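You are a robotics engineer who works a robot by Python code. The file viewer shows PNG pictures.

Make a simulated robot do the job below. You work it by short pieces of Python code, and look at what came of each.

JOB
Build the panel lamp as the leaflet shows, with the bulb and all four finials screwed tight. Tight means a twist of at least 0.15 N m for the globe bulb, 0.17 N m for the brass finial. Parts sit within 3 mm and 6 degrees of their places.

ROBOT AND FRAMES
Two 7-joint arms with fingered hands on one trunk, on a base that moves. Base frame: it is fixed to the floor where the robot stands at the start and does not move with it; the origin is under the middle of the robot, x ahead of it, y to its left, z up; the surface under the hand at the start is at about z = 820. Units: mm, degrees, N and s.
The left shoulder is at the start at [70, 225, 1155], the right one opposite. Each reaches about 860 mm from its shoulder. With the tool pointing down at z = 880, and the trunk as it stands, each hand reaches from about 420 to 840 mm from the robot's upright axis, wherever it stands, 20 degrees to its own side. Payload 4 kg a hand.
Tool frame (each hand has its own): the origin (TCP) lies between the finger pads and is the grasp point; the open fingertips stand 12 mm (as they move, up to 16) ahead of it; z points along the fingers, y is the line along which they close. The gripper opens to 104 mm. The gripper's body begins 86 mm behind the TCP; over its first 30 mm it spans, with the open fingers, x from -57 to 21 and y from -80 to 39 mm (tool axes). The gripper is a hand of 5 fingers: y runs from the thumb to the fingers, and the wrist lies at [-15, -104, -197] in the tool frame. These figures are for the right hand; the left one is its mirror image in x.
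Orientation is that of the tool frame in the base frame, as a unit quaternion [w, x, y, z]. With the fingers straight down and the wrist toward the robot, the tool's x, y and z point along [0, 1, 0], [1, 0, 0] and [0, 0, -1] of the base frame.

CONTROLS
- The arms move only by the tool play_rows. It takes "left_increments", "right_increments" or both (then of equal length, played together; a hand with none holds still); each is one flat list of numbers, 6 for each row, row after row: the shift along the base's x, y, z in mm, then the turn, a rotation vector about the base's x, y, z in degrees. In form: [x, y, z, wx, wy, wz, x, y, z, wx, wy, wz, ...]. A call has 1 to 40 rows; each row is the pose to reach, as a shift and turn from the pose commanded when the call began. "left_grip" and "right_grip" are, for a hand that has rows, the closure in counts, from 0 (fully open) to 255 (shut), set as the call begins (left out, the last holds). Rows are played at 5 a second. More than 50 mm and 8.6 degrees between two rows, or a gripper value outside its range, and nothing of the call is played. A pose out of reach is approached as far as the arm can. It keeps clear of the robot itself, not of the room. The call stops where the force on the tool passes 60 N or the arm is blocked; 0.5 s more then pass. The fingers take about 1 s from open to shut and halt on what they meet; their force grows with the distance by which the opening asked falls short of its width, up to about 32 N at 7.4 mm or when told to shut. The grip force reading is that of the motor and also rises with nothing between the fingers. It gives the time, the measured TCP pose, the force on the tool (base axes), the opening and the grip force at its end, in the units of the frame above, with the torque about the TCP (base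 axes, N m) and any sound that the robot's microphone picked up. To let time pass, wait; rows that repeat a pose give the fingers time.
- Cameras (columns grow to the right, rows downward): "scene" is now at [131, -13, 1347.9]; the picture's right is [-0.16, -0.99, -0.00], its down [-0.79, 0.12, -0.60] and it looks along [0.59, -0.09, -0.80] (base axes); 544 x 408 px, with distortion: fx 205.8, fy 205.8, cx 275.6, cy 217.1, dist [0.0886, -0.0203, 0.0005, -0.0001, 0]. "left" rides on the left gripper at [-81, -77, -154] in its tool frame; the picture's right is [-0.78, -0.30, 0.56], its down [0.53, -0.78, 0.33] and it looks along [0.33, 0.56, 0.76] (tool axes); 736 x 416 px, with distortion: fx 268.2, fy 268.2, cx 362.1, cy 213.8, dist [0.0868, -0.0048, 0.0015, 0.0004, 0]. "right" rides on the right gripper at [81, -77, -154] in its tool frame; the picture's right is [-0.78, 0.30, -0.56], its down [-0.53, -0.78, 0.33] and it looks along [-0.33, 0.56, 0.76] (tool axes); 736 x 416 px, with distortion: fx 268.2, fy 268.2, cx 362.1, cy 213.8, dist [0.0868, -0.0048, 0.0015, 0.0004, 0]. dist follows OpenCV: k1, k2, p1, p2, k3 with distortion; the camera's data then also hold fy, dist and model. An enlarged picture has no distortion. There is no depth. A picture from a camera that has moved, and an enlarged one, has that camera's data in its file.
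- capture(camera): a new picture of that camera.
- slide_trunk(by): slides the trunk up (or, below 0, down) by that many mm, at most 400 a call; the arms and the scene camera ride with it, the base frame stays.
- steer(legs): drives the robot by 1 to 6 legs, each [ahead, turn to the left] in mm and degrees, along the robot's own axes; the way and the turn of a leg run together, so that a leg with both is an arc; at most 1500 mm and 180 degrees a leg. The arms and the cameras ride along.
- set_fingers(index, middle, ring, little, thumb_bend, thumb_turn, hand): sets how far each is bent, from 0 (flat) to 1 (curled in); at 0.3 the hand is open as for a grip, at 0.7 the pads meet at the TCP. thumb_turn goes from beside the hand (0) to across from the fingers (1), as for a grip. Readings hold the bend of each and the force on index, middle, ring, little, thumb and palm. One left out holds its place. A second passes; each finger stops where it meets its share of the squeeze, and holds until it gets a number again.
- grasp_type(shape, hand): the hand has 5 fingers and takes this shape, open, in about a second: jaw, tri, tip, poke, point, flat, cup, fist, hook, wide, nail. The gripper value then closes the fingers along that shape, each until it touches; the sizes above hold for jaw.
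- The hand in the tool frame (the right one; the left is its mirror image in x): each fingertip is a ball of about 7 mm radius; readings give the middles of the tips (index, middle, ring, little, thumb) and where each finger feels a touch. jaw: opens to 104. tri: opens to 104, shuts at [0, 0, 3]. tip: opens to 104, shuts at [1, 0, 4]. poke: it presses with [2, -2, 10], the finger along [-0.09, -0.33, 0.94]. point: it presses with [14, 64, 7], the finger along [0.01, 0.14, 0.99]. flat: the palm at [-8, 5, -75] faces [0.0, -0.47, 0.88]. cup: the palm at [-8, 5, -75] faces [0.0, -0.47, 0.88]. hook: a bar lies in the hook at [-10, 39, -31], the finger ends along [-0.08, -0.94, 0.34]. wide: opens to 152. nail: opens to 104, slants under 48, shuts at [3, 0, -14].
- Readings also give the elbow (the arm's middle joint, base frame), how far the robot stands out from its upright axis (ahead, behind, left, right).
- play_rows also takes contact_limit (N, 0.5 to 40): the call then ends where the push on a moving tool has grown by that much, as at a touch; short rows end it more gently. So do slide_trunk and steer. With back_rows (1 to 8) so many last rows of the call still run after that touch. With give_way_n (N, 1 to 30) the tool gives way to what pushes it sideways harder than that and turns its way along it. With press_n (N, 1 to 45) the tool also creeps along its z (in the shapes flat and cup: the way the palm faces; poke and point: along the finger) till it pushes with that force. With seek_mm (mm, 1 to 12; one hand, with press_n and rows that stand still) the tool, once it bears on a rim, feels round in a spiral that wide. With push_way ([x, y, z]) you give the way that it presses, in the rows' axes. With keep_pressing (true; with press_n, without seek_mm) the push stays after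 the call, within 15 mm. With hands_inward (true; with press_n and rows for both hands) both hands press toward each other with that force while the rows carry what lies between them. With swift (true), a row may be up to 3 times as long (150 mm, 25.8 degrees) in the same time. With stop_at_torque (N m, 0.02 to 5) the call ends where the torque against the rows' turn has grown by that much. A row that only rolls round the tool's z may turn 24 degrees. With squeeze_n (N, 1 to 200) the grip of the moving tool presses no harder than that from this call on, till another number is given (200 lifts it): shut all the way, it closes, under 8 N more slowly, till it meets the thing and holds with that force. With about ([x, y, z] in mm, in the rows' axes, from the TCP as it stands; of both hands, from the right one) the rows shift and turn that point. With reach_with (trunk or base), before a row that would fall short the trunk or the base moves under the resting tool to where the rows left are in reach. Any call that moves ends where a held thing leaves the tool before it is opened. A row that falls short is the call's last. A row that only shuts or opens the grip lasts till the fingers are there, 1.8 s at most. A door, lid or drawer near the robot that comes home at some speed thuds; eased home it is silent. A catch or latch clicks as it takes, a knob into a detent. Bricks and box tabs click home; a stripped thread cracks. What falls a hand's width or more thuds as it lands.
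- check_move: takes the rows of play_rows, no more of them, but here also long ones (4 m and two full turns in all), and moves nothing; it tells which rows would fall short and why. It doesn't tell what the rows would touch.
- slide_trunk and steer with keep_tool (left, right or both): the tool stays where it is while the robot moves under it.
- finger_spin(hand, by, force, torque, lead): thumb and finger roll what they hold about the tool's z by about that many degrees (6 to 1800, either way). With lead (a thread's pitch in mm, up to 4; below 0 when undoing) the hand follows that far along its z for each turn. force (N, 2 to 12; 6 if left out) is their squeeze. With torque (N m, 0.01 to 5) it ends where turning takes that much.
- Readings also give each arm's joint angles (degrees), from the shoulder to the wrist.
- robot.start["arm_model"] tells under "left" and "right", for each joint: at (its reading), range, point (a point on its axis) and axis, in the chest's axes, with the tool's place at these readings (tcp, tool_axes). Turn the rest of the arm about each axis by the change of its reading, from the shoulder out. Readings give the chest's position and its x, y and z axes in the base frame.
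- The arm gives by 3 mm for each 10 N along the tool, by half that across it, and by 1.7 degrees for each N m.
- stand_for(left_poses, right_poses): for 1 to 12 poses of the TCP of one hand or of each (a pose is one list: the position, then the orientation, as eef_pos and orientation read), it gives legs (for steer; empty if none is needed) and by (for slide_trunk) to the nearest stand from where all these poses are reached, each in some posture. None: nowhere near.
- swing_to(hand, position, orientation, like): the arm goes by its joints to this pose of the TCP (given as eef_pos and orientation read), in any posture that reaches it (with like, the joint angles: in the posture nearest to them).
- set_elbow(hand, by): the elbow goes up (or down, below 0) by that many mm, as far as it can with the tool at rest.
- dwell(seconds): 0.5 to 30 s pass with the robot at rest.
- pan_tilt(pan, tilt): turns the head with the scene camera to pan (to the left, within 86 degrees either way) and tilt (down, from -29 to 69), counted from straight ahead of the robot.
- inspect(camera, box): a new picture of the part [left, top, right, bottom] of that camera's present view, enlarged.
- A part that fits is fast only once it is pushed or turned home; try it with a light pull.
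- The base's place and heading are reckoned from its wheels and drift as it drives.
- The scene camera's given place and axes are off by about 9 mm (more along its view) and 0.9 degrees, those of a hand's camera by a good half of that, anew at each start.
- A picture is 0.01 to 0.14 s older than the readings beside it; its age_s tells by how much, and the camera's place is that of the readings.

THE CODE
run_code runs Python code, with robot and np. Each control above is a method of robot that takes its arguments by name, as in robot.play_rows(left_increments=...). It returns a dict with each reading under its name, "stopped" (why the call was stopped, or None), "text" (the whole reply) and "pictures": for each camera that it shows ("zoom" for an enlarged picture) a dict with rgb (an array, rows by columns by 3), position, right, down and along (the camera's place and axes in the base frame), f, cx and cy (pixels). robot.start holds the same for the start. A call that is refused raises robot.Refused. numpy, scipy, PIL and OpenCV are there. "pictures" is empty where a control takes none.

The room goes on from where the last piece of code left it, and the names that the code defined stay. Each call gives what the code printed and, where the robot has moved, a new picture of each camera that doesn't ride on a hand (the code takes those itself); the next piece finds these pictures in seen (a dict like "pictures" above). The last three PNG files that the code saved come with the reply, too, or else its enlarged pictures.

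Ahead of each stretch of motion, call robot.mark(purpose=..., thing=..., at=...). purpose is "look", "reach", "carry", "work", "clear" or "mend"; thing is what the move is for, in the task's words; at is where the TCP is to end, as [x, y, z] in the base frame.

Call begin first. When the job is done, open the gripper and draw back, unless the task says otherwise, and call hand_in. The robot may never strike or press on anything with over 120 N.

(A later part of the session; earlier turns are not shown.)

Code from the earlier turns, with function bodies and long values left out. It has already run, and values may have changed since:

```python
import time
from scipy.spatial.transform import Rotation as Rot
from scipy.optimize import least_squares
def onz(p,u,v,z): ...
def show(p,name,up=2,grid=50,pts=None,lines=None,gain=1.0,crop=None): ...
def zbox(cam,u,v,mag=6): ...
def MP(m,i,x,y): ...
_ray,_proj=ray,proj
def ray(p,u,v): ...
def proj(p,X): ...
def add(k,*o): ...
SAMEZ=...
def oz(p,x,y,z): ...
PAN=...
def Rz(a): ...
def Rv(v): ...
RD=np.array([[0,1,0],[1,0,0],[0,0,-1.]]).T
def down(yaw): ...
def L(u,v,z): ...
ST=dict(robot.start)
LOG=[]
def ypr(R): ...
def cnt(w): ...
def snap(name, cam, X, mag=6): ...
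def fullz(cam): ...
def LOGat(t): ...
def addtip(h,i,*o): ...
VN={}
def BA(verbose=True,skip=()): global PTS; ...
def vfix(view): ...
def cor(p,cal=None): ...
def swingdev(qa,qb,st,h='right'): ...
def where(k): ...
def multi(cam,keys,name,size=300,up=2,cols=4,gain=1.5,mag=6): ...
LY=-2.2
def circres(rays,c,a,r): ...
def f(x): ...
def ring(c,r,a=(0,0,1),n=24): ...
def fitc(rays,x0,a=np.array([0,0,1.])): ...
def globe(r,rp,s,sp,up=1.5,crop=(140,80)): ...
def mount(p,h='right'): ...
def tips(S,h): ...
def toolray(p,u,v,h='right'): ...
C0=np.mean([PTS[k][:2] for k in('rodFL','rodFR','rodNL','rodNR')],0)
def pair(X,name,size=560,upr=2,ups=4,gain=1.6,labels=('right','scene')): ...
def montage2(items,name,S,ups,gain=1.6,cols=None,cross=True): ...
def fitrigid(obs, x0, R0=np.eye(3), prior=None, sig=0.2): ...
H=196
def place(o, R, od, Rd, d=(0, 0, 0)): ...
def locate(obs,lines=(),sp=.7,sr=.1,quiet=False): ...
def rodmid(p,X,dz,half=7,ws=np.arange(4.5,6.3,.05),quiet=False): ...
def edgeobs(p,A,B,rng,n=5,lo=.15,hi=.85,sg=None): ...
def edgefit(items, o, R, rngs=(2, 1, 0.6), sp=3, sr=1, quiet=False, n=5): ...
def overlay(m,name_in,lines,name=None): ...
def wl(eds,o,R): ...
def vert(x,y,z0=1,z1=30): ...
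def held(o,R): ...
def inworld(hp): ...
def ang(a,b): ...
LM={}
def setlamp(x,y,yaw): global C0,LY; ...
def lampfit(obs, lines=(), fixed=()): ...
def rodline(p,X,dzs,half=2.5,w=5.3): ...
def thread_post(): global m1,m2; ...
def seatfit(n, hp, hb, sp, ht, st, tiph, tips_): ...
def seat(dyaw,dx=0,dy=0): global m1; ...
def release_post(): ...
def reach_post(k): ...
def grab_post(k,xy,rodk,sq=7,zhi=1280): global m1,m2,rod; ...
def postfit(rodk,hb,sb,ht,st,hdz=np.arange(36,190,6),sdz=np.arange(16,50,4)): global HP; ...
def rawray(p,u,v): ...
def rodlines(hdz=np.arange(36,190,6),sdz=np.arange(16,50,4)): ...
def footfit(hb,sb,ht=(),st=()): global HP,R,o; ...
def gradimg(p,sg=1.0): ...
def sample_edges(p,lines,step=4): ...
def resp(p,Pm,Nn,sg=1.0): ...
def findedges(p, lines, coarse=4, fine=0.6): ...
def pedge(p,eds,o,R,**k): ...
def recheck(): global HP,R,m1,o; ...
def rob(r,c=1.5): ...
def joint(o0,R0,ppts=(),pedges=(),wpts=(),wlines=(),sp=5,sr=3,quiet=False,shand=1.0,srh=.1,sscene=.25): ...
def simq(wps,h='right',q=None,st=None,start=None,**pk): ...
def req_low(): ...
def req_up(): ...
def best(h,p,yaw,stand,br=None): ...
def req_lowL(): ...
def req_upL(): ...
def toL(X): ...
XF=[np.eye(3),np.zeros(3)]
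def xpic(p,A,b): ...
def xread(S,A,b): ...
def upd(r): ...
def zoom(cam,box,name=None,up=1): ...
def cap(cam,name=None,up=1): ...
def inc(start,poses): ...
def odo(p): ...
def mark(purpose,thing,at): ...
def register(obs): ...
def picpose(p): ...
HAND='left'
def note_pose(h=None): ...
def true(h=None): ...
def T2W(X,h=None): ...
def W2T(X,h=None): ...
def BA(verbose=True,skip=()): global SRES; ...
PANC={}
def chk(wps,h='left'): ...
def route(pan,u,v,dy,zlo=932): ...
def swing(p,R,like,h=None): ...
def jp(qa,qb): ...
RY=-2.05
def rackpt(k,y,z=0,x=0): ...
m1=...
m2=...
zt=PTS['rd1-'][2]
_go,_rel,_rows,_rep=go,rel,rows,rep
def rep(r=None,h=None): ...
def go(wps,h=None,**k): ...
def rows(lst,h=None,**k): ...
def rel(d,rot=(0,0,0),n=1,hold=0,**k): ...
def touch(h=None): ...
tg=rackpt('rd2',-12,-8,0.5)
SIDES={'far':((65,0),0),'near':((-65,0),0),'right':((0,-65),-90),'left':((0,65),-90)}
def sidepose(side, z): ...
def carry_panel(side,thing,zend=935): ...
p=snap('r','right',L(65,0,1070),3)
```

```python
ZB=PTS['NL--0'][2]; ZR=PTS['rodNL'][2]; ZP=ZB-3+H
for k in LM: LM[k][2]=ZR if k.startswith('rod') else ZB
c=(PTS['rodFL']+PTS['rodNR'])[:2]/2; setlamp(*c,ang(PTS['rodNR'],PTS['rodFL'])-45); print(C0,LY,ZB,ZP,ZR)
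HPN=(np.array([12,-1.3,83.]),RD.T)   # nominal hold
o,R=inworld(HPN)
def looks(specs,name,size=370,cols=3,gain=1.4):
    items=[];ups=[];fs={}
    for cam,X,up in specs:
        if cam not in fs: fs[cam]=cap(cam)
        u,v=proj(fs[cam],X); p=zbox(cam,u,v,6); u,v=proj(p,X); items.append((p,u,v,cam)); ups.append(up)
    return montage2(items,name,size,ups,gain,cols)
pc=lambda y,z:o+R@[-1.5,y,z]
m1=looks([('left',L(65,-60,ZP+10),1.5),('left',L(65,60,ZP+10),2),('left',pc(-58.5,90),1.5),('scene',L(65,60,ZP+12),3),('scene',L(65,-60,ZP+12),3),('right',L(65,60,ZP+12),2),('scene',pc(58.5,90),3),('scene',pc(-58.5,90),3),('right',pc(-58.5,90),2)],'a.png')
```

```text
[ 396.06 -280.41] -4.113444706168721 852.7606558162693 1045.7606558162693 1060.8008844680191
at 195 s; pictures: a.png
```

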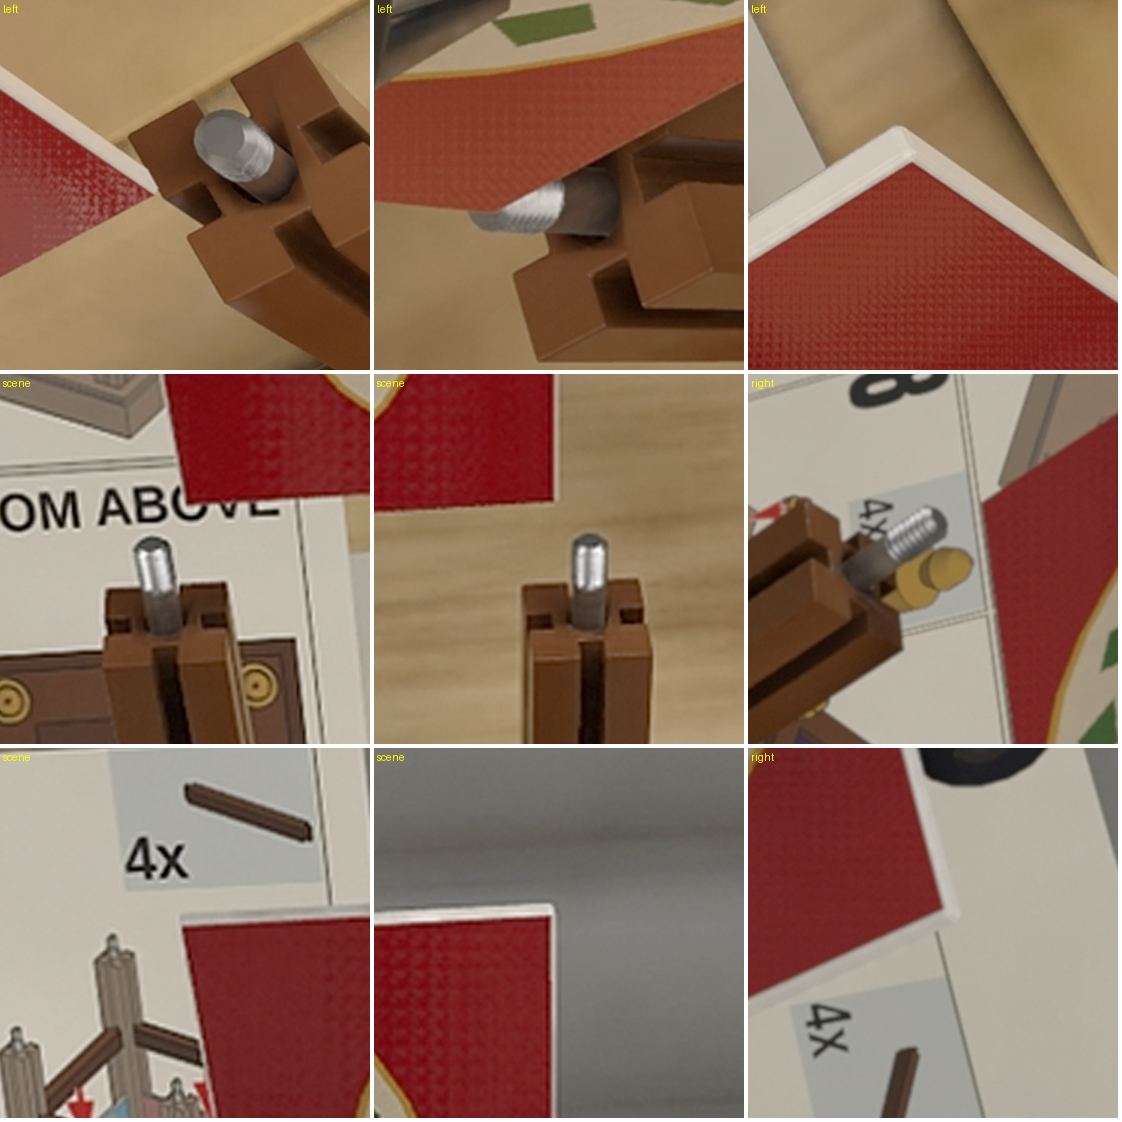

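```python
GW,GD=2.12,5.55; PS=9.92
def post_edges():
    q=[(PS,PS),(PS,GW),(GD,GW),(GD,-GW),(PS,-GW)]; out=[]
    ol=[tuple(Rz(-90*k)[:2,:2]@p) for k in range(4) for p in q]
    for i in range(20): out.append(((*ol[i],0),(*ol[(i+1)%20],0)))
    for i in range(20):
        if i%5 in(0,1,4): out.append(((*ol[i],-1),(*ol[i],-14)))
    return [(np.array(a),np.array(b)) for a,b in out]
PE=post_edges()
PBOX=[((sx*(PS+GW)/2,sy*(PS+GW)/2,-98),((PS-GW)/2,(PS-GW)/2,98)) for sx in(1,-1) for sy in(1,-1)]+[((0,0,-98),(GD,GD,98)),((0,0,7.5),(3.1,3.1,7.8))]
PUV=dict(FL=(65,65),FR=(65,-65),NL=(-65,65),NR=(-65,-65)); POFF={k:np.zeros(3) for k in PUV}
def postpose(n,off=None):
    x=POFF[n] if off is None else off; return L(PUV[n][0]+x[0],PUV[n][1]+x[1],ZP),Rz(LY+x[2])
def hidden(X,cpos,boxes,eps=.25):
    X=np.atleast_2d(X); hid=np.zeros(len(X),bool); Dv=cpos-X
    for c,Rb,hs in boxes:
        o=(X-c)@Rb; d=Dv@Rb; d=np.where(np.abs(d)<1e-9,1e-9,d); h=np.array(hs)-eps
        t1,t2=(-h-o)/d,(h-o)/d; tn=np.minimum(t1,t2).max(1); tf=np.maximum(t1,t2).min(1); hid|=(tf>tn)&(tf>1e-4)&(tn<1)
    return hid
def handcaps(h):
    P,Q=true(h); s=1 if h=='right' else -1; T=np.array(ST[h+'_fingertips']); c=[]
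    c+=[(T[4],T[4]+[0,-14,-22],11),(T[4]+[0,-14,-22],[0,-36,-52],13),([0,-36,-52],[0,-40,-95],21)]
    for i,x in enumerate((6,-11,-28,-43)): 
        mid=np.array([T[i][0],max(T[i][1],5)+22,-38]); c+=[(T[i],mid,11),(mid,[s*x,25,-80],12)]
    c+=[([-s*5,15,-85],[-s*5,-60,-140],27),([-s*32,15,-85],[-s*25,-60,-140],27),([-s*15,-60,-140],[-s*15,-104,-197],40)]
    return [(P+Q@np.array(a,float),P+Q@np.array(b,float),r) for a,b,r in c]
def hiddencaps(X,cpos,caps):
    hid=np.zeros(len(X),bool); d=cpos-X; Ln=np.linalg.norm(d,axis=1); d=d/Ln[:,None]
    for a,b,r in caps:
        for c in np.linspace(a,b,6):
            t=np.clip(((c-X)*d).sum(1),0,Ln); hid|=np.linalg.norm(X+d*t[:,None]-c,axis=1)<r
    return hid
def findedges2(p,lines,vis,coarse=3,fine=.5,step=3):
    # lines in the world; vis(X) says which samples can be seen
    Xs=[];Id=[];Tt=[]; c=cor(p); Hh,W=p['rgb'].shape[:2]
    for i,(A,B) in enumerate(lines):
        if min((A-c['position'])@c['along'],(B-c['position'])@c['along'])<20: continue
        q=_proj(c,np.array([A,B])); n=int(np.clip(np.linalg.norm(q[1]-q[0])/step,1,30)); f=(np.arange(n)+.5)/n*.76+.12
        Xs+=list(A+f[:,None]*(B-A)); Id+=[i]*n; Tt+=[(B-A)/np.linalg.norm(B-A)]*n
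    if not Xs: return []
    Xs,Id,Tt=np.array(Xs),np.array(Id),np.array(Tt); Pt=np.atleast_2d(_proj(c,Xs)); t=np.atleast_2d(_proj(c,Xs+Tt*.3))-Pt; t/=np.linalg.norm(t,axis=1)[:,None]; Nn=np.c_[-t[:,1],t[:,0]]
    ok=(Pt[:,0]>8)&(Pt[:,0]<W-8)&(Pt[:,1]>8)&(Pt[:,1]<Hh-8)
    if ok.sum()<6: return []
    ok[ok]=vis(Xs[ok],c['position'])
    if ok.sum()<6: return []
    Xs,Id,Pt,Nn,t=Xs[ok],Id[ok],Pt[ok],Nn[ok],t[ok]
    k=np.linalg.norm(np.atleast_2d(_proj(c,Xs+np.array(c['right'])))-Pt,axis=1).mean(); sh=np.zeros(2)
    if coarse:
        g=np.arange(-coarse*k,coarse*k+.1,max(1.,k/5)); S=np.stack(np.meshgrid(g,g),-1).reshape(-1,2)
        sc=np.minimum(resp(p,Pt[:,None]+S[None],Nn,1.3),9).mean(0)*np.exp(-.5*(np.linalg.norm(S,axis=1)/(3*coarse*k))**2); sh=S[np.argmax(sc)]
    w=max(fine*k,1.6); S=np.arange(-w,w+.01,.1)
    g=sum(resp(p,(Pt+sh+j*t)[:,None]+S[None,:,None]*Nn[:,None],Nn,0.8) for j in(-1,0,1))/3; i=np.argmax(g,1); out=[]
    for j in range(len(Pt)):
        if 0<i[j]<len(S)-1 and g[j,i[j]]>1.5: out.append((Id[j],(p,*(Pt[j]+sh+S[i[j]]*Nn[j])),min(g[j,i[j]]/10,1)))
    return out
def solve(part,pts,eds,sp=5,sr=3,slamp=(.7,.7,.3),quiet=False,fixposts=False):
    # pts: (body, model point, obs); eds: (body, A, e, obs, w); body: 'part', a post's name, or 'lamp'
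    global C0,LY
    names=['part','lamp']+list(PUV); obs=[a[2] for a in pts]+[a[3] for a in eds]
    views=sorted({ob[0]['view'] for ob in obs}); V=np.array([views.index(ob[0]['view']) for ob in obs]); Bi=np.array([names.index(a[0]) for a in list(pts)+list(eds)])
    cs={}; O=[];Dd=[]
    for p,u,v in obs:
        if id(p) not in cs: q=dict(p); q['view']=None; cs[id(p)]=cor(q)
        c=cs[id(p)]; d=np.array(c['right'])*(u-c['cx'])/c['f']+np.array(c['down'])*(v-c['cy'])/c['f']+c['along']; O.append(c['position']); Dd.append(d/np.linalg.norm(d))
    O,Dd=np.array(O),np.array(Dd); n1=len(pts)
    piv=np.array([LOGat(t)[c+'_eef_pos'] if c!='scene' else [131,-13,1350.] for c,t in views],float)
    sv=np.array([[.25]*3+[.02]*3 if c=='scene' else [1.]*3+[.1]*3 for c,t in views])
    A=np.array([a[1] for a in list(pts)+list(eds)],float); E=np.array([a[2] for a in eds],float).reshape(-1,3); W=np.array([a[4] for a in eds]); o0,R0=part; c0,y0=C0.copy(),LY
    uv=np.array(list(PUV.values()),float); pf0=np.array([POFF[k] for k in PUV])
    def f(x,parts=False,c=1.5):
        vn=x[21:].reshape(-1,6); vR=Rot.from_rotvec(np.radians(vn[:,3:])).as_matrix(); pf=x[9:21].reshape(4,3)
        o=np.einsum('nij,nj->ni',vR[V],O-piv[V])+piv[V]+vn[V,:3]; d=np.einsum('nij,nj->ni',vR[V],Dd)
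        Rl=Rz(y0+x[8]); cl=np.r_[c0+x[6:8],0]
        BR_=np.array([Rv(x[3:6])@R0,Rl]+[Rz(y0+x[8]+a) for a in pf[:,2]]); BP=np.r_[[o0+x[:3],cl],cl+np.c_[uv+pf[:,:2],np.full(4,ZP)]@Rl.T]
        X=np.einsum('nij,nj->ni',BR_[Bi],A)+BP[Bi]; e=np.einsum('nij,nj->ni',BR_[Bi[n1:]],E)
        r1=np.cross(X[:n1]-o[:n1],d[:n1]); nn=np.cross(d[n1:],e); r2=((X[n1:]-o[n1:])*nn).sum(1)/np.linalg.norm(nn,axis=1)
        if parts: return np.linalg.norm(r1,axis=1),r2
        return np.r_[rob(r1.ravel()/.2,c*1.5),rob(r2/.15,c)*W*.3,x[:3]/sp,x[3:6]/sr,x[6:9]/slamp,(pf/[.5,.5,1]).ravel(),((pf-pf0)/(.01 if fixposts else .6)).ravel(),(vn/sv).ravel()]
    x=np.r_[np.zeros(9),pf0.ravel(),np.concatenate([VN.get(v,np.zeros(6)) for v in views])]
    for c in(20,1.5): s=least_squares(f,x,kwargs=dict(c=c),max_nfev=25); x=s.x
    for i,v in enumerate(views): VN[v]=x[21+6*i:27+6*i]
    for i,k in enumerate(PUV): POFF[k]=x[9+3*i:12+3*i]
    setlamp(*(c0+x[6:8]),y0+x[8])
    if not quiet:
        a,b=f(x,True); print('lamp',C0,round(LY,2),'posts',{k:v.round(1).tolist() for k,v in POFF.items()},'\n views',[(v[0],VN[v].round(2).tolist()) for v in views])
        if n1: print(' pts res',a)
        if len(b): print(' edges',{(views[j][0],names[k]):(int(m.sum()),round(float(np.median(np.abs(b[m]))),2)) for j in range(len(views)) for k in range(6) for m in[(V[n1:]==j)&(Bi[n1:]==k)] if m.any()})
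    return o0+x[:3],Rv(x[3:6])@R0
DW=58.3
for PHd in(89,89.5,90,90.5,91):
    pts=[('part',(-1.6,y,z),MP(m1,i,*q)) for i,y,z,q in[(0,-DW,0,(154,196)),(1,DW,0,(500,211)),(2,-DW,PHd,(913,161)),(3,DW,0,(187,503)),(4,-DW,0,(554,500)),(6,DW,PHd,(182,928)),(7,-DW,PHd,(552,916)),(5,DW,0,(983,504)),(8,-DW,PHd,(944,908))]]
    pts+=[('lamp',LM[k],MP(m1,i,*q)) for k,i,q in[('rodFR',0,(222,136)),('rodFL',3,(152,544)),('rodFR',4,(590,541)),('rodFL',5,(936,521))]]
    o,R=solve(inworld(HPN),pts,[],sp=20,sr=10); print(PHd,toL(o),np.degrees(Rot.from_matrix(Rz(-LY)@R).as_rotvec()))
for i,j in[((3,(187,503)),(4,(554,500))),((6,(182,928)),(7,(552,916)))]:
    X=[]
    for k,q in(i,j): a,d=ray(*MP(m1,k,*q)); n=R[:,0]; X.append((a+d*((o-1.6*n-a)@n)/(d@n)-o)@R)
    print(X)
```

```text
lamp [ 396.46 -280.75] -3.96 posts {'FL': [0.0, -0.0, 0.0], 'FR': [0.0, -0.0, 0.0], 'NL': [-0.0, 0.0, -0.0], 'NR': [-0.0, 0.0, 0.0]} 
 views [('left', [-0.47, 0.88, 0.85, 0.02, -0.06, -0.08]), ('right', [0.59, -0.88, 0.42, 0.11, -0.02, -0.04]), ('scene', [-0.06, 0.04, 0.14, -0.01, -0.0, 0.0])]
 pts res [0.31 0.26 0.25 0.22 0.28 0.32 0.06 0.19 0.17 0.12 0.13 0.09 0.26]
89 [  61.67   -0.32 1072.3 ] [-0.74  1.68 -0.47]
lamp [ 396.61 -280.86] -3.91 posts {'FL': [0.0, 0.0, 0.0], 'FR': [0.0, 0.0, 0.0], 'NL': [-0.0, 0.0, -0.0], 'NR': [0.0, 0.0, 0.0]} 
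 views [('left', [-0.27, 0.85, 0.78, 0.01, -0.07, -0.07]), ('right', [0.62, -0.94, 0.59, 0.07, -0.02, -0.04]), ('scene', [-0.04, 0.02, 0.19, -0.01, -0.0, 0.0])]
 pts res [0.34 0.25 0.36 0.27 0.21 0.46 0.15 0.22 0.13 0.12 0.14 0.16 0.25]
89.5 [  61.82   -0.24 1072.08] [-0.65  1.39 -0.45]
lamp [ 396.68 -280.91] -3.88 posts {'FL': [0.0, 0.0, 0.0], 'FR': [0.0, 0.0, 0.0], 'NL': [-0.0, 0.0, -0.0], 'NR': [0.0, -0.0, 0.0]} 
 views [('left', [-0.16, 0.85, 0.76, 0.01, -0.08, -0.07]), ('right', [0.64, -0.93, 0.76, 0.04, -0.03, -0.04]), ('scene', [-0.04, 0.01, 0.2, -0.01, -0.0, 0.0])]
 pts res [0.37 0.25 0.51 0.31 0.22 0.64 0.28 0.26 0.1  0.13 0.13 0.2  0.24]
90 [  61.95   -0.18 1071.9 ] [-0.57  1.1  -0.43]
lamp [ 396.71 -280.96] -3.84 posts {'FL': [-0.0, 0.0, -0.0], 'FR': [-0.0, -0.0, -0.0], 'NL': [-0.0, -0.0, -0.0], 'NR': [-0.0, 0.0, -0.0]} 
 views [('left', [-0.08, 0.84, 0.83, 0.0, -0.07, -0.06]), ('right', [0.7, -0.74, 0.83, 0.01, -0.04, -0.05]), ('scene', [-0.04, 0.0, 0.2, -0.01, -0.0, 0.0])]
 pts res [0.39 0.22 0.91 0.34 0.27 0.75 0.39 0.29 0.09 0.15 0.13 0.26 0.22]
90.5 [  62.05   -0.13 1071.76] [-0.47  0.67 -0.39]
lamp [ 396.71 -281.03] -3.79 posts {'FL': [-0.0, 0.0, -0.0], 'FR': [-0.0, -0.0, -0.0], 'NL': [-0.0, -0.0, -0.0], 'NR': [-0.0, -0.0, -0.0]} 
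 views [('left', [-0.02, 0.81, 0.94, -0.0, -0.06, -0.05]), ('right', [0.79, -0.46, 0.85, -0.03, -0.05, -0.06]), ('scene', [-0.05, -0.01, 0.18, -0.0, -0.0, -0.0])]
 pts res [0.41 0.18 1.47 0.35 0.32 0.8  0.54 0.3  0.12 0.17 0.13 0.33 0.2 ]
91 [  62.14   -0.1  1071.65] [-0.37  0.15 -0.35]
[array([-1.6 , 57.99,  0.24]), array([ -1.6 , -58.32,   0.39])]
[array([-1.6 , 58.32, 90.08]), array([ -1.6 , -57.8 ,  90.77])]
at 195 s; pictures: none, as the robot has not moved
```

```python
setlamp(396.06,-280.41,-4.11)
for c in('left','right','scene'): VN.pop((c,195.4),None)
pts2=[(a[0],np.array([a[1][0],a[1][1],89.2 if (a[0]=='part' and a[1][2]>50) else a[1][2]]),a[2]) for a in pts]
o,R=solve(inworld(HPN),pts2,[])
print(toL(o),np.degrees(Rot.from_matrix(Rz(-LY)@R).as_rotvec()))
```

```text
lamp [ 396.06 -280.41] -4.11 posts {'FL': [-0.0, 0.0, -0.0], 'FR': [-0.0, -0.0, -0.0], 'NL': [-0.0, -0.0, -0.0], 'NR': [-0.0, -0.0, -0.0]} 
 views [('left', [0.0, 0.0, 0.0, 0.0, 0.0, 0.0]), ('right', [0.0, 0.0, 0.0, 0.0, 0.0, 0.0]), ('scene', [0.0, 0.0, 0.0, 0.0, 0.0, 0.0])]
 pts res [1.08 1.31 2.48 1.01 1.84 1.51 3.08 1.28 3.27 1.47 0.28 0.17 1.5 ]
[  63.5     0.3  1069.84] [0.27 0.07 0.1 ]
at 195 s; pictures: none, as the robot has not moved
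```

```python
import scipy.optimize as _so
def least_squares(f,x0,**k):
    x0=np.array(x0,float); kw=k.pop('kwargs',{})
    if 'bounds' in k: return _so.least_squares(f,x0,kwargs=kw,**k)
    s=_so.least_squares(lambda y:f(y-1+x0,**kw),np.ones(len(x0)),**k); s.x=s.x-1+x0; return s
for k in POFF: POFF[k]=np.zeros(3)
o,R=solve(inworld(HPN),pts2,[])
def rl(o,R,dy=0): print('part in lamp',toL(o).round(2),'rot',np.degrees(Rot.from_matrix(Rz(-LY)@R@Rz(-dy)).as_rotvec()).round(2))
rl(o,R); HP=held(o,R); print(HP)
f=cap('left'); show(f,'a.png',up=1.6,gain=1.3); f=cap('scene'); show(f,'b.png',up=2,gain=1.3); f=cap('right'); show(f,'c.png',up=1.6,gain=1.3)
```

```text
lamp [ 396.49 -280.76] -3.96 posts {'FL': [0.0, 0.0, 0.0], 'FR': [0.0, 0.0, 0.0], 'NL': [0.0, 0.0, 0.0], 'NR': [0.0, 0.0, 0.0]} 
 views [('left', [-0.42, 0.89, 0.8, 0.02, -0.06, -0.08]), ('right', [0.59, -0.88, 0.47, 0.09, -0.02, -0.04]), ('scene', [-0.06, 0.04, 0.15, -0.01, -0.0, 0.0])]
 pts res [0.33 0.26 0.29 0.25 0.24 0.37 0.09 0.2  0.15 0.13 0.12 0.1  0.26]
part in lamp [  61.74   -0.29 1072.21] rot [-0.7   1.56 -0.45]
(array([11.19, -2.67, 81.42]), array([[-0.01,  1.  ,  0.02],
       [ 1.  ,  0.01,  0.03],
       [ 0.03,  0.02, -1.  ]]))
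at 195 s; pictures: a.png, b.png, c.png
```

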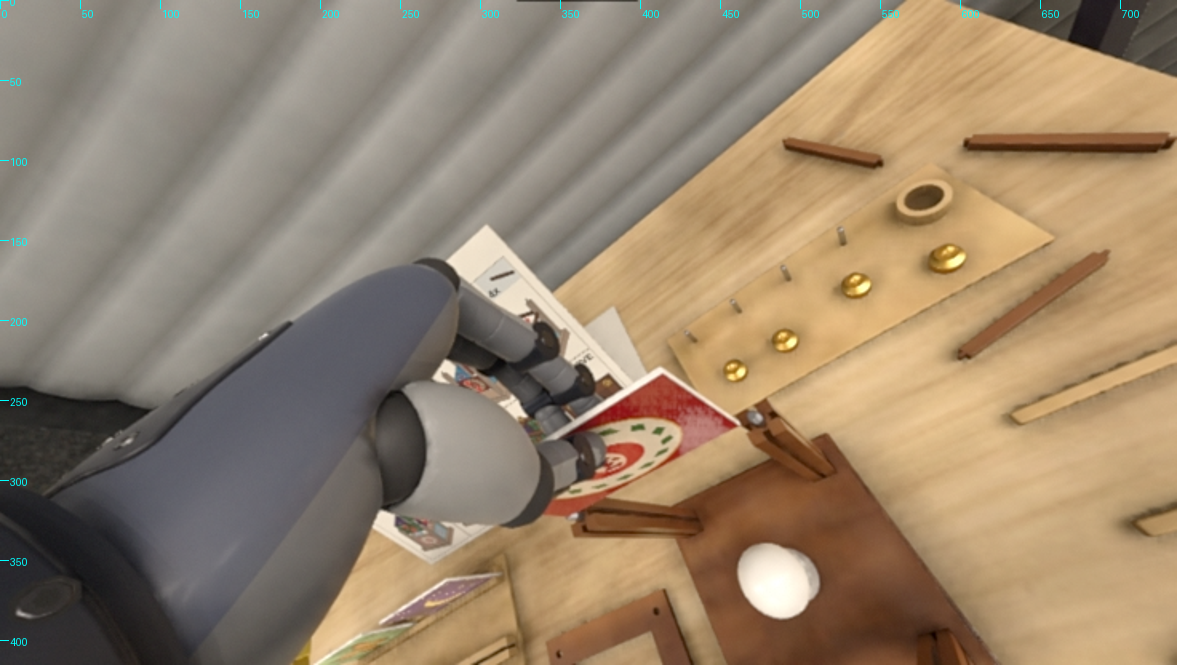

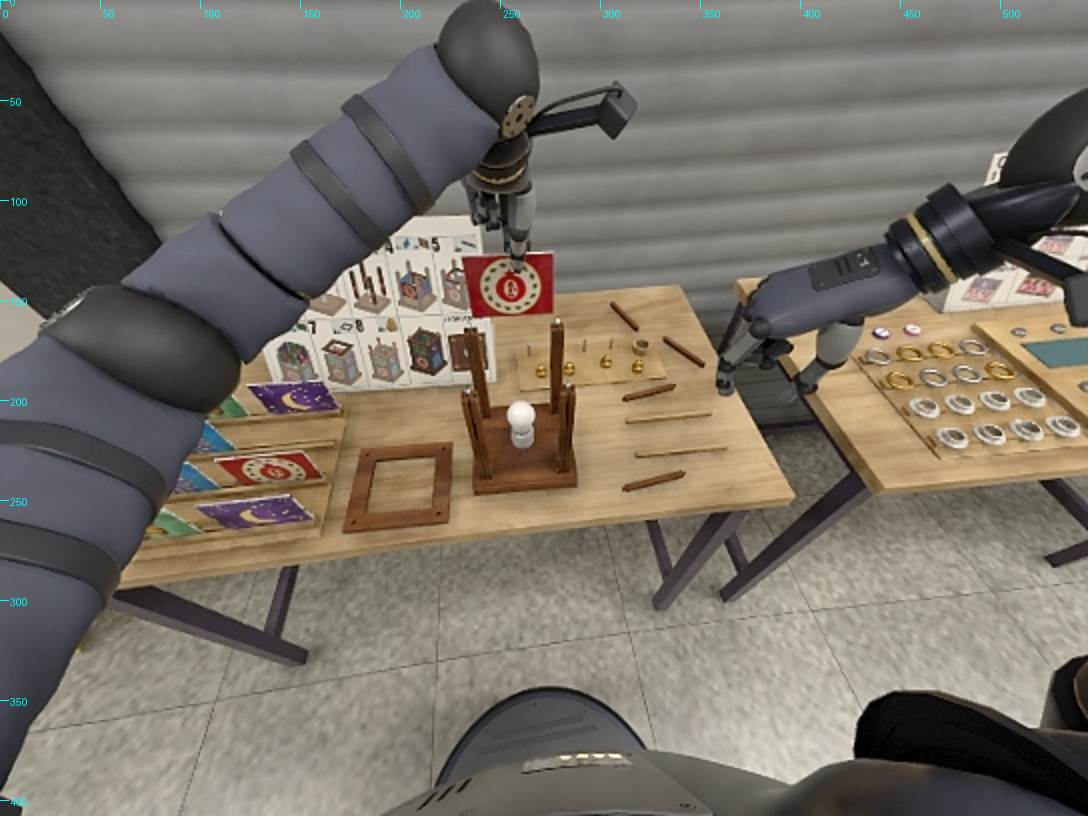

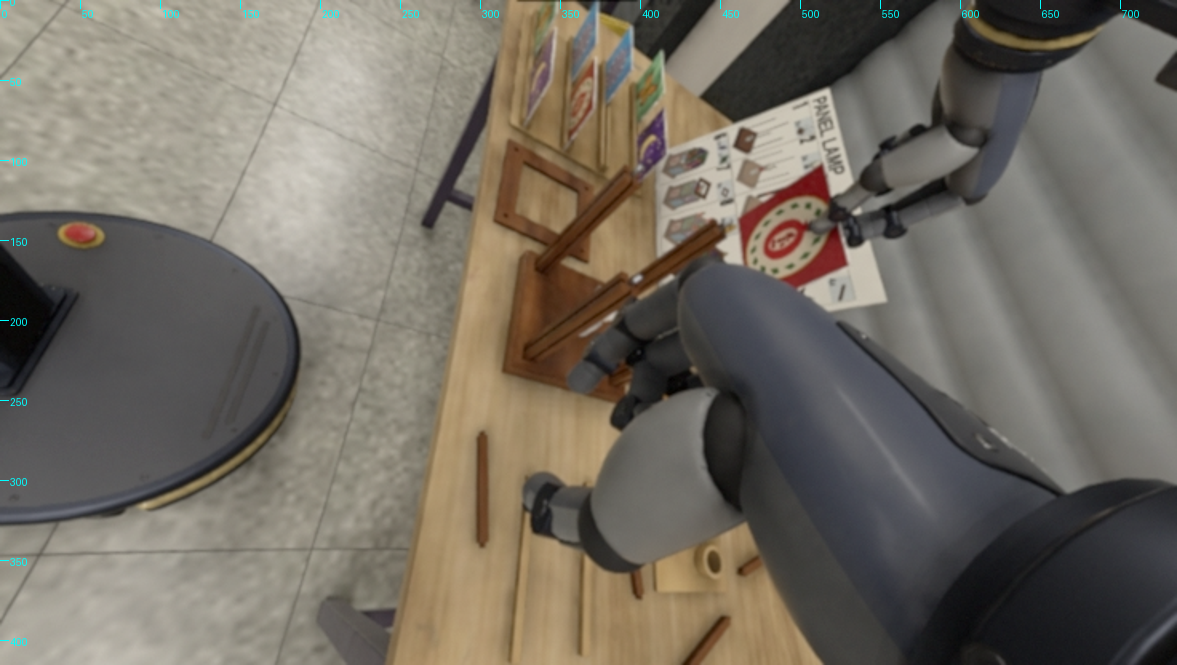

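```python
od,Rd=sidepose('far',1049.5)
tp=place(o,R,od,Rd); print(tp[0],ypr(tp[1]))
mark('carry','red lower panel',[tp[0][0],tp[0][1],935])
go([tp],v=12,hold=1)
o,R=inworld(HP); rl(o,R)
def pedges(PW=117.1,PHh=90,PT=3):
    w,t=PW/2,PT/2; E=[]
    for x in(-t,t):
        E+=[((x,-w,0),(x,-w+15,0)),((x,-w+15,0),(x,w-15,0)),((x,w-15,0),(x,w,0)),((x,-w,0),(x,-w,15)),((x,-w,15),(x,-w,PHh)),((x,w,0),(x,w,15)),((x,w,15),(x,w,PHh)),((x,-w,PHh),(x,w,PHh))]
    return E
def pview(o,R,specs,name,eds=None,ov=True,size=380):
    m=looks(specs,name,size=size)
    if ov:
        Ls=wl(eds or pedges(),o,R)
        for n in PUV: Ls+=wl(PE[:20],*postpose(n))
        overlay(m,name,[Ls]*len(m),'ov_'+name)
    return m
sp=[(c,L(65,v,ZP+2),up) for v in(60,-60) for c,up in(('left',3),('scene',4),('right',3))]
m1=pview(o,R,sp,'a.png')
```

```text
[ 460.98 -297.9  1130.75] [-3.64  0.93 -1.62]
t=196.3 stop=None pos=[ 459.7  -297.05 1129.7 ] ypr=[-3.6   0.6  -1.32] F=[0.0, 0.8, -0.2] T=[-0.03, 0.01, -0.02] open=0.2 gf=7.4 ff=[3.2, 2.9, 0.0, 0.1, 6.1, 0.0] q=[81, 4, -65, 76, 40, -93, 57] chest=1260.3000000000002
   > left joints allow a turn about the tool's z of: [100.0, -60.0]
part in lamp [  63.82    0.22 1048.78] rot [-0.34  0.26  0.01]
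at 196 s; pictures: scene, a.png, ov_a.png
```

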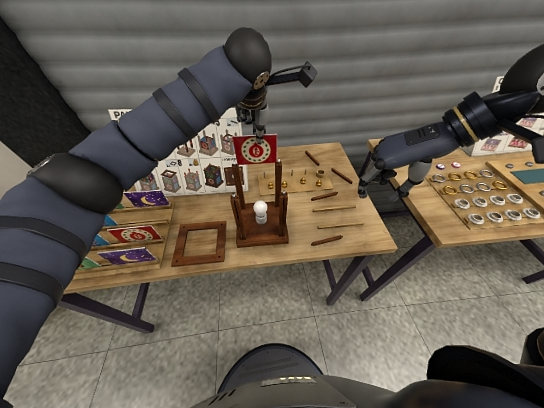

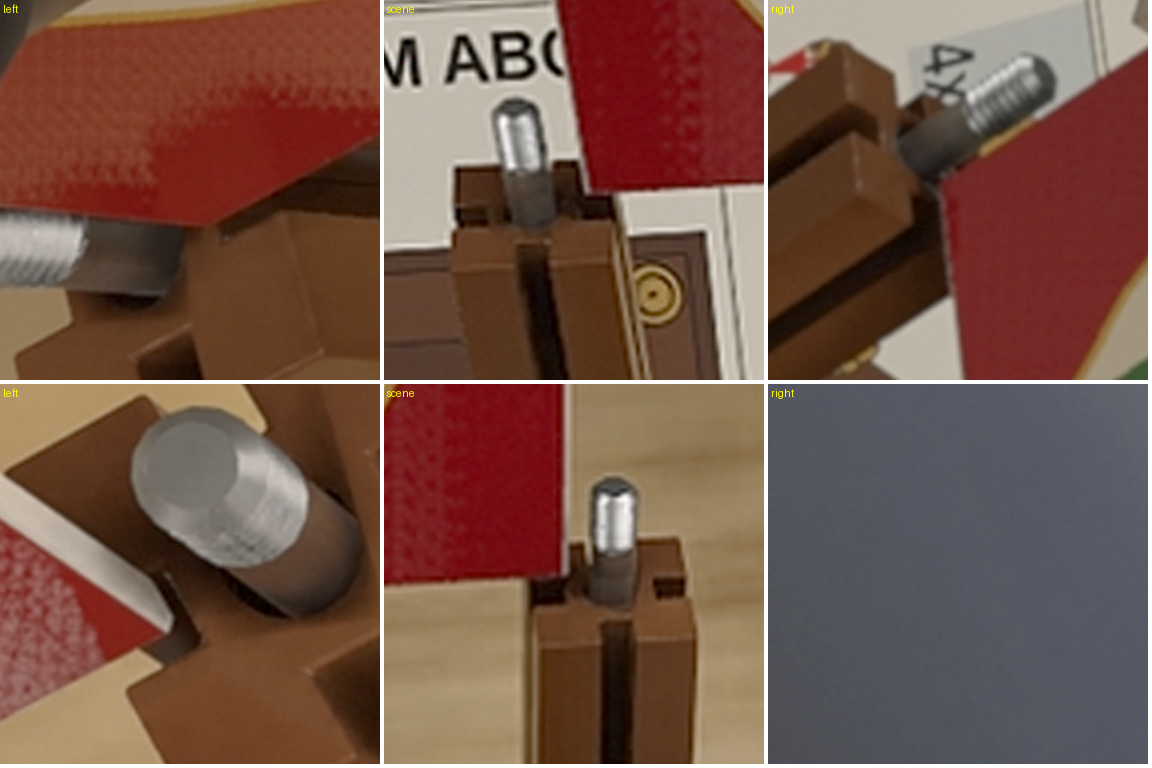

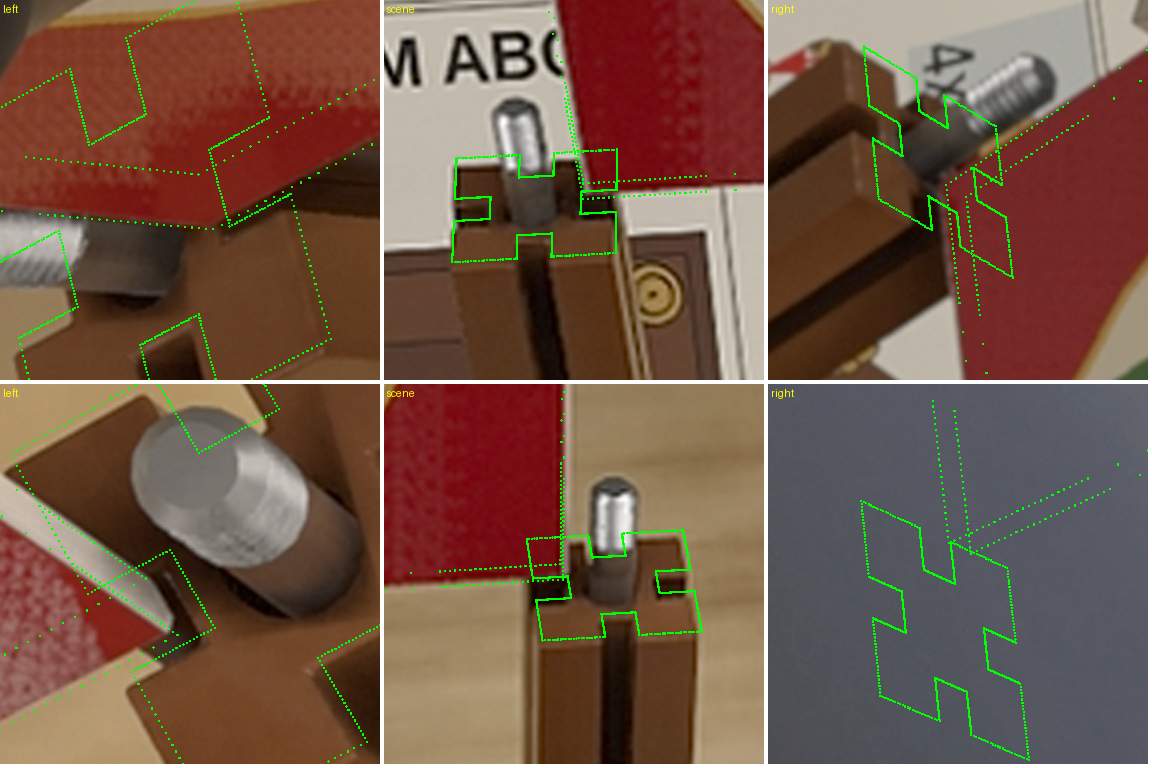

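```python
def allboxes(extra=()):
    B=[]
    for n in PUV:
        o_,R_=postpose(n); B+=[(o_+R_@np.array(c),R_,hs) for c,hs in PBOX]
    return B+list(extra)+list(FIXED)
FIXED=[]
PANB=[((0,0,45),(1.5,58.55,45))]
def autofit(part,eds,pbox,pics,posts,pts=(),sched=((2,.6),(.7,.45),(0,.35)),sp=3,sr=1.5):
    caps=handcaps('left')+handcaps('right')
    for it,(co,fi) in enumerate(sched):
        o,R=part; B=allboxes([(o+R@np.array(c),R,hs) for c,hs in pbox]); vis=lambda X,c:~hidden(X,c,B)&~hiddencaps(X,c,caps); E=[]
        for p in pics:
            for body,ed,ps in [('part',eds,(o,R))]+[(n,PE,postpose(n)) for n in posts]:
                for i,ob,w in findedges2(p,wl(ed,*ps),vis,coarse=co,fine=fi,step=5):
                    A,Bb=np.array(ed[i][0],float),np.array(ed[i][1],float); E.append((body,A,(Bb-A)/np.linalg.norm(Bb-A),ob,w))
        part=solve(part,list(pts),E,sp=sp,sr=sr,quiet=it<len(sched)-1)
    return part
def ovl(m,name,part,eds):
    Ls=wl(eds,*part)
    for n in PUV: Ls+=wl(PE[:20],*postpose(n))
    overlay(m,name,[Ls]*len(m),'ov_'+name)
def gaps(part,side,hw=58.55):
    # where each lower corner stands against its groove: across (normal), and room to the groove's bottom
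    o,R=part; (u,v),dy=SIDES[side]; Rs=Rz(LY+dy); out=[]
    for s in(1,-1):
        X=o+R@[0,s*hw,0]; n=min(PUV,key=lambda n:np.linalg.norm(postpose(n)[0]-X)); po,pR=postpose(n); g=po+pR@Rz(dy)@[0,-s*GD,0]; d=Rs.T@(X-g); out.append(d)
        print(n,'across %.2f  room %.2f  height %.2f'%(d[0],-s*d[1],d[2]))
    return np.array(out)
t0=time.time()
pics=[a[0] for a in m1[:5]]+[snap('x','left',o+R@[0,-50,85]),snap('x','scene',o+R@[0,50,80]),snap('x','scene',o+R@[0,-50,80]),snap('x','right',o+R@[0,50,80])]
part=autofit(inworld(HP),pedges(),PANB,pics,['FL','FR']); rl(*part); gaps(part,'far'); print(held(*part)[0],HP[0],time.time()-t0)
ovl(m1,'a.png',part,pedges())
```

```text
lamp [ 396.13 -280.7 ] -3.56 posts {'FL': [-0.1, -0.1, 0.2], 'FR': [0.0, 0.1, 0.1], 'NL': [0.0, 0.0, 0.0], 'NR': [0.0, 0.0, 0.0]} 
 views [('left', [0.71, -0.02, -0.87, -0.09, -0.14, -0.02]), ('right', [0.51, -0.29, 1.03, -0.02, -0.09, -0.03]), ('scene', [-0.06, 0.02, 0.34, -0.01, -0.0, -0.0])]
 edges {('left', 'part'): (249, 0.11), ('left', 'FR'): (204, 0.05), ('right', 'part'): (121, 0.11), ('right', 'FL'): (156, 0.15), ('scene', 'part'): (479, 0.14), ('scene', 'FL'): (165, 0.22), ('scene', 'FR'): (138, 0.25)}
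part in lamp [  65.19   -0.26 1048.97] rot [-0.25 -0.02 -0.34]
FL across 0.61  room 1.10  height 2.96
FR across -0.18  room 0.59  height 3.46
[11.34 -3.13 80.72] [11.19 -2.67 81.42] 10.005833625793457
at 196 s; pictures: ov_a.png
```

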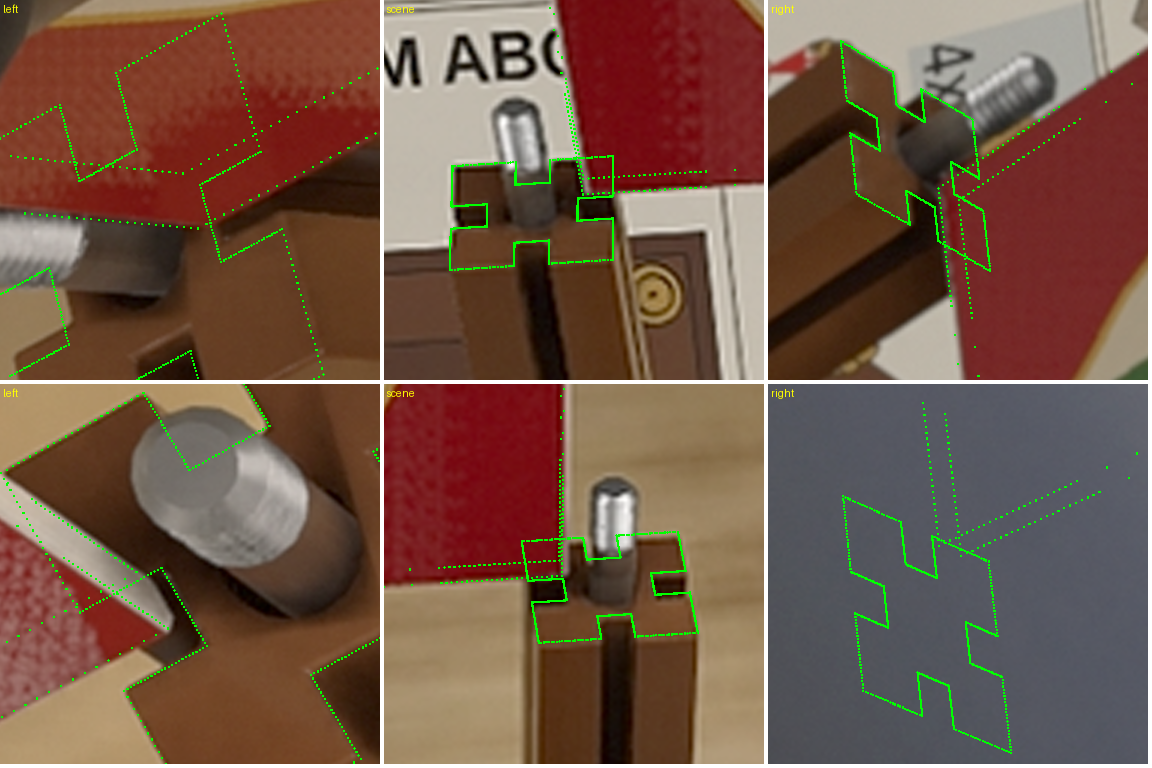

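```python
pk=[('FL',(-PS,-PS,0),MP(m1,0,325,352)),('FL',(-GD,-GW,0),MP(m1,0,191,323)),('FL',(-GD,GW,0),MP(m1,0,130,357)),('FL',(-GW,-PS,0),MP(m1,0,283,210)),('FL',(-GW,-GD,0),MP(m1,0,219,238)),('FL',(-GW,PS,0),MP(m1,0,16,357)),('part',(-1.6,58.3,0),MP(m1,0,213,226)),('part',(-1.6,-58.3,0),MP(m1,3,167,630))]
_hc=handcaps
def handcaps(h): return [(a,b,r*.75) for a,b,r in _hc(h)]
part=autofit(part,pedges(),PANB,pics,['FL','FR'],pts=pk,sched=((.7,.6),(0,.4))); rl(*part); gaps(part,'far'); print(held(*part)[0],HP[0])
ovl(m1,'a.png',part,pedges())
```

```text
lamp [ 396.41 -280.51] -3.73 posts {'FL': [0.1, 0.0, 0.3], 'FR': [-0.1, 0.0, 0.2], 'NL': [0.0, 0.0, 0.0], 'NR': [0.0, 0.0, 0.0]} 
 views [('left', [0.26, -0.14, 0.13, -0.08, -0.12, 0.03]), ('right', [0.7, -0.23, 1.16, -0.07, -0.16, -0.03]), ('scene', [-0.05, 0.01, 0.57, -0.01, -0.01, -0.0])]
 pts res [0.11 0.4  0.33 0.04 0.3  0.2  0.49 0.1 ]
 edges {('left', 'part'): (262, 0.12), ('left', 'FL'): (56, 0.05), ('left', 'FR'): (203, 0.06), ('right', 'part'): (141, 0.11), ('right', 'FL'): (154, 0.15), ('scene', 'part'): (513, 0.16), ('scene', 'FL'): (168, 0.26), ('scene', 'FR'): (149, 0.24)}
part in lamp [  64.83   -0.44 1049.29] rot [-0.37  0.06 -0.34]
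FL across -0.00  room 1.36  height 3.15
FR across -0.35  room 0.45  height 3.91
[11.31 -2.76 81.41] [11.19 -2.67 81.42]
at 196 s; pictures: ov_a.png
```

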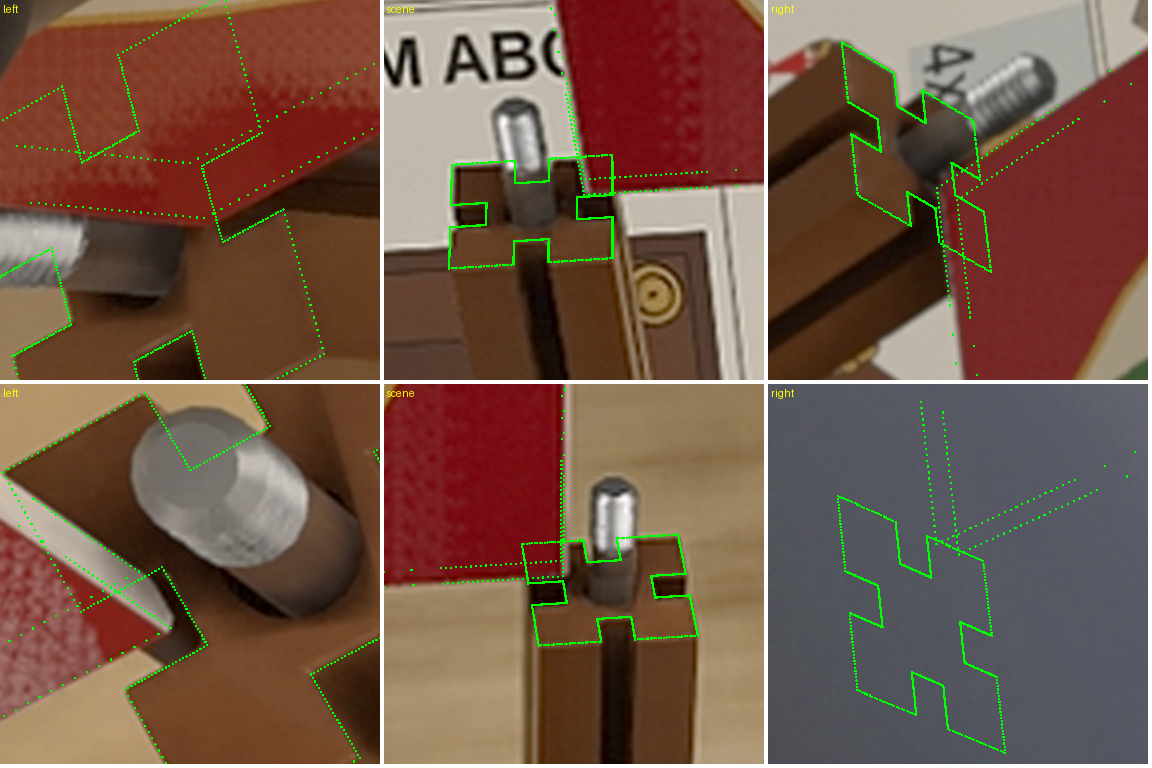

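```python
HP=held(*part)
d=Rz(LY)@[.2,.4,0]
rows([[d[0],d[1],-z] for z in(1.5,3,5,7,10,14,18)],contact_limit=2.5)
rl(*inworld(HP))
m1=pview(*inworld(HP),sp[:5],'a.png',ov=False)
```

```text
t=198.1 stop=None pos=[ 460.2  -297.25 1111.6 ] ypr=[-3.44  0.61 -1.32] F=[-0.1, 0.4, -0.5] T=[-0.04, 0.01, -0.03] open=0.2 gf=7.1 ff=[3.2, 3.2, 0.0, 0.1, 6.6, 0.0] q=[80, 4, -67, 77, 40, -91, 58] chest=1259.9000000000003
   > left joints allow a turn about the tool's z of: [100.0, -60.0]
part in lamp [  64.17   -0.51 1029.21] rot [-0.29  0.2  -0.22]
at 198 s; pictures: scene, a.png
```

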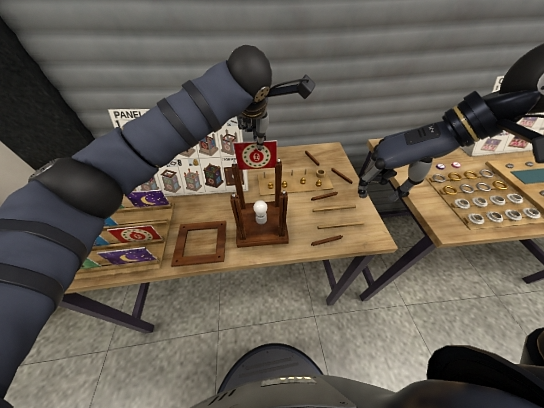

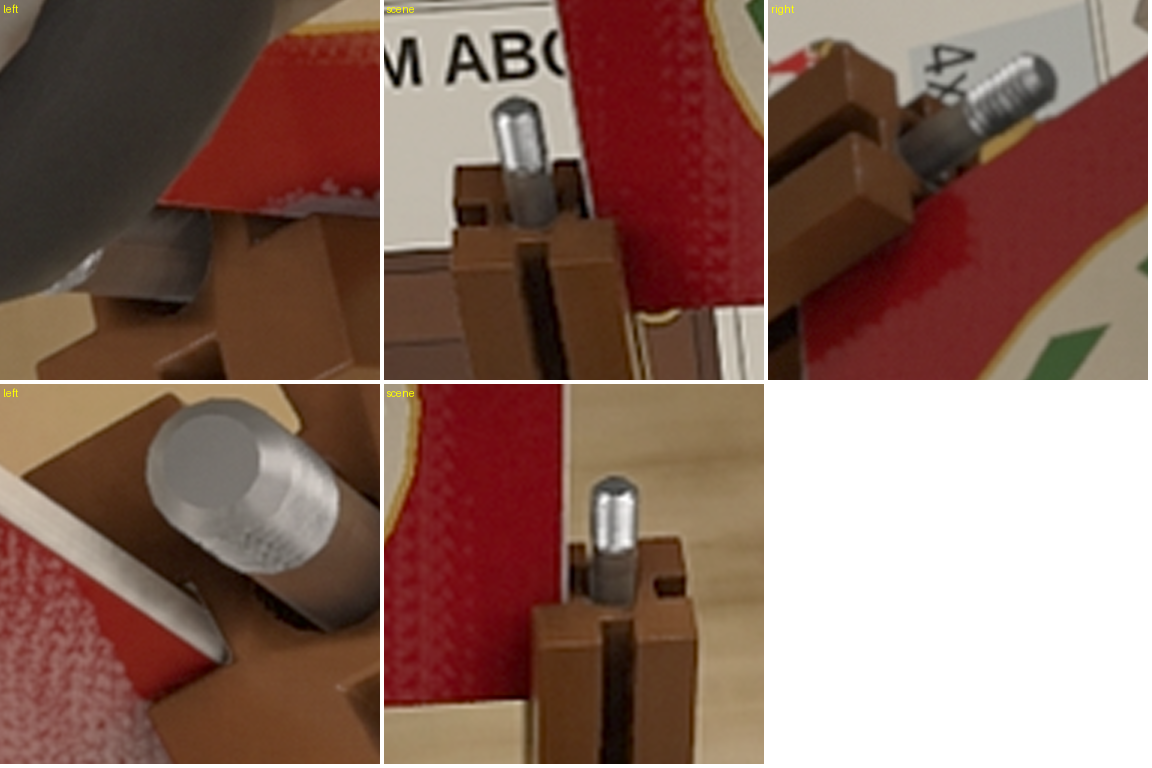

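```python
d=Rz(LY)@[.3,.3,0]; w=Rz(LY)@[.3,0,.2]
lst=[[d[0],d[1],-z,*w] for z in np.r_[np.arange(5,171,5),173,176,178,180,182]]
rows(lst,contact_limit=3); touch()
rl(*inworld(HP))
m1=looks([('scene',L(65,0,900),1.3),('scene',L(30,0,1040),1.3),('right',L(65,30,1000),1.3),('scene',L(65,50,ZB),3),('scene',L(65,-50,ZB),3),('left',L(65,-50,ZB+60),1)],'a.png')
```

```text
t=206.6 stop=stopped in row 39 (left hand): the force on the tool changed by as much as was asked; the commanded pose now lies on the row's line, as far along as the tool got pos=[ 462.4  -296.85  932.2 ] ypr=[-3.44  1.09 -1.33] F=[0.1, -1.2, 0.6] T=[-0.02, 0.0, -0.01] open=0.2 gf=6.5 ff=[3.2, 3.3, 0.0, 0.0, 7.0, 0.0] q=[65, 5, -76, 71, 28, -75, 64] chest=1262.6000000000001
   > left joints allow a turn about the tool's z of: [100.0, -50.0]
   > stopped in row 39 (left hand): the force on the tool changed by as much as was asked; the commanded pose now lies on the row's line, as far along as the tool got
['left_fingertips: [[-9.3, 5.4, 3.9], [9.0, 5.1, 3.2], [25.1, -3.7, -66.3], [36.9, -6.2, -71.0], [0.5, -9.0, 2.6]]', 'left_touch: [[-9.1, 0.1, 2.9], [9.1, -0.4, 4.3], -, -, [0.3, -3.1, 3.2]]']
part in lamp [ 66.16   0.76 851.66] rot [ 0.25  0.17 -0.21]
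at 207 s; pictures: scene, a.png
```

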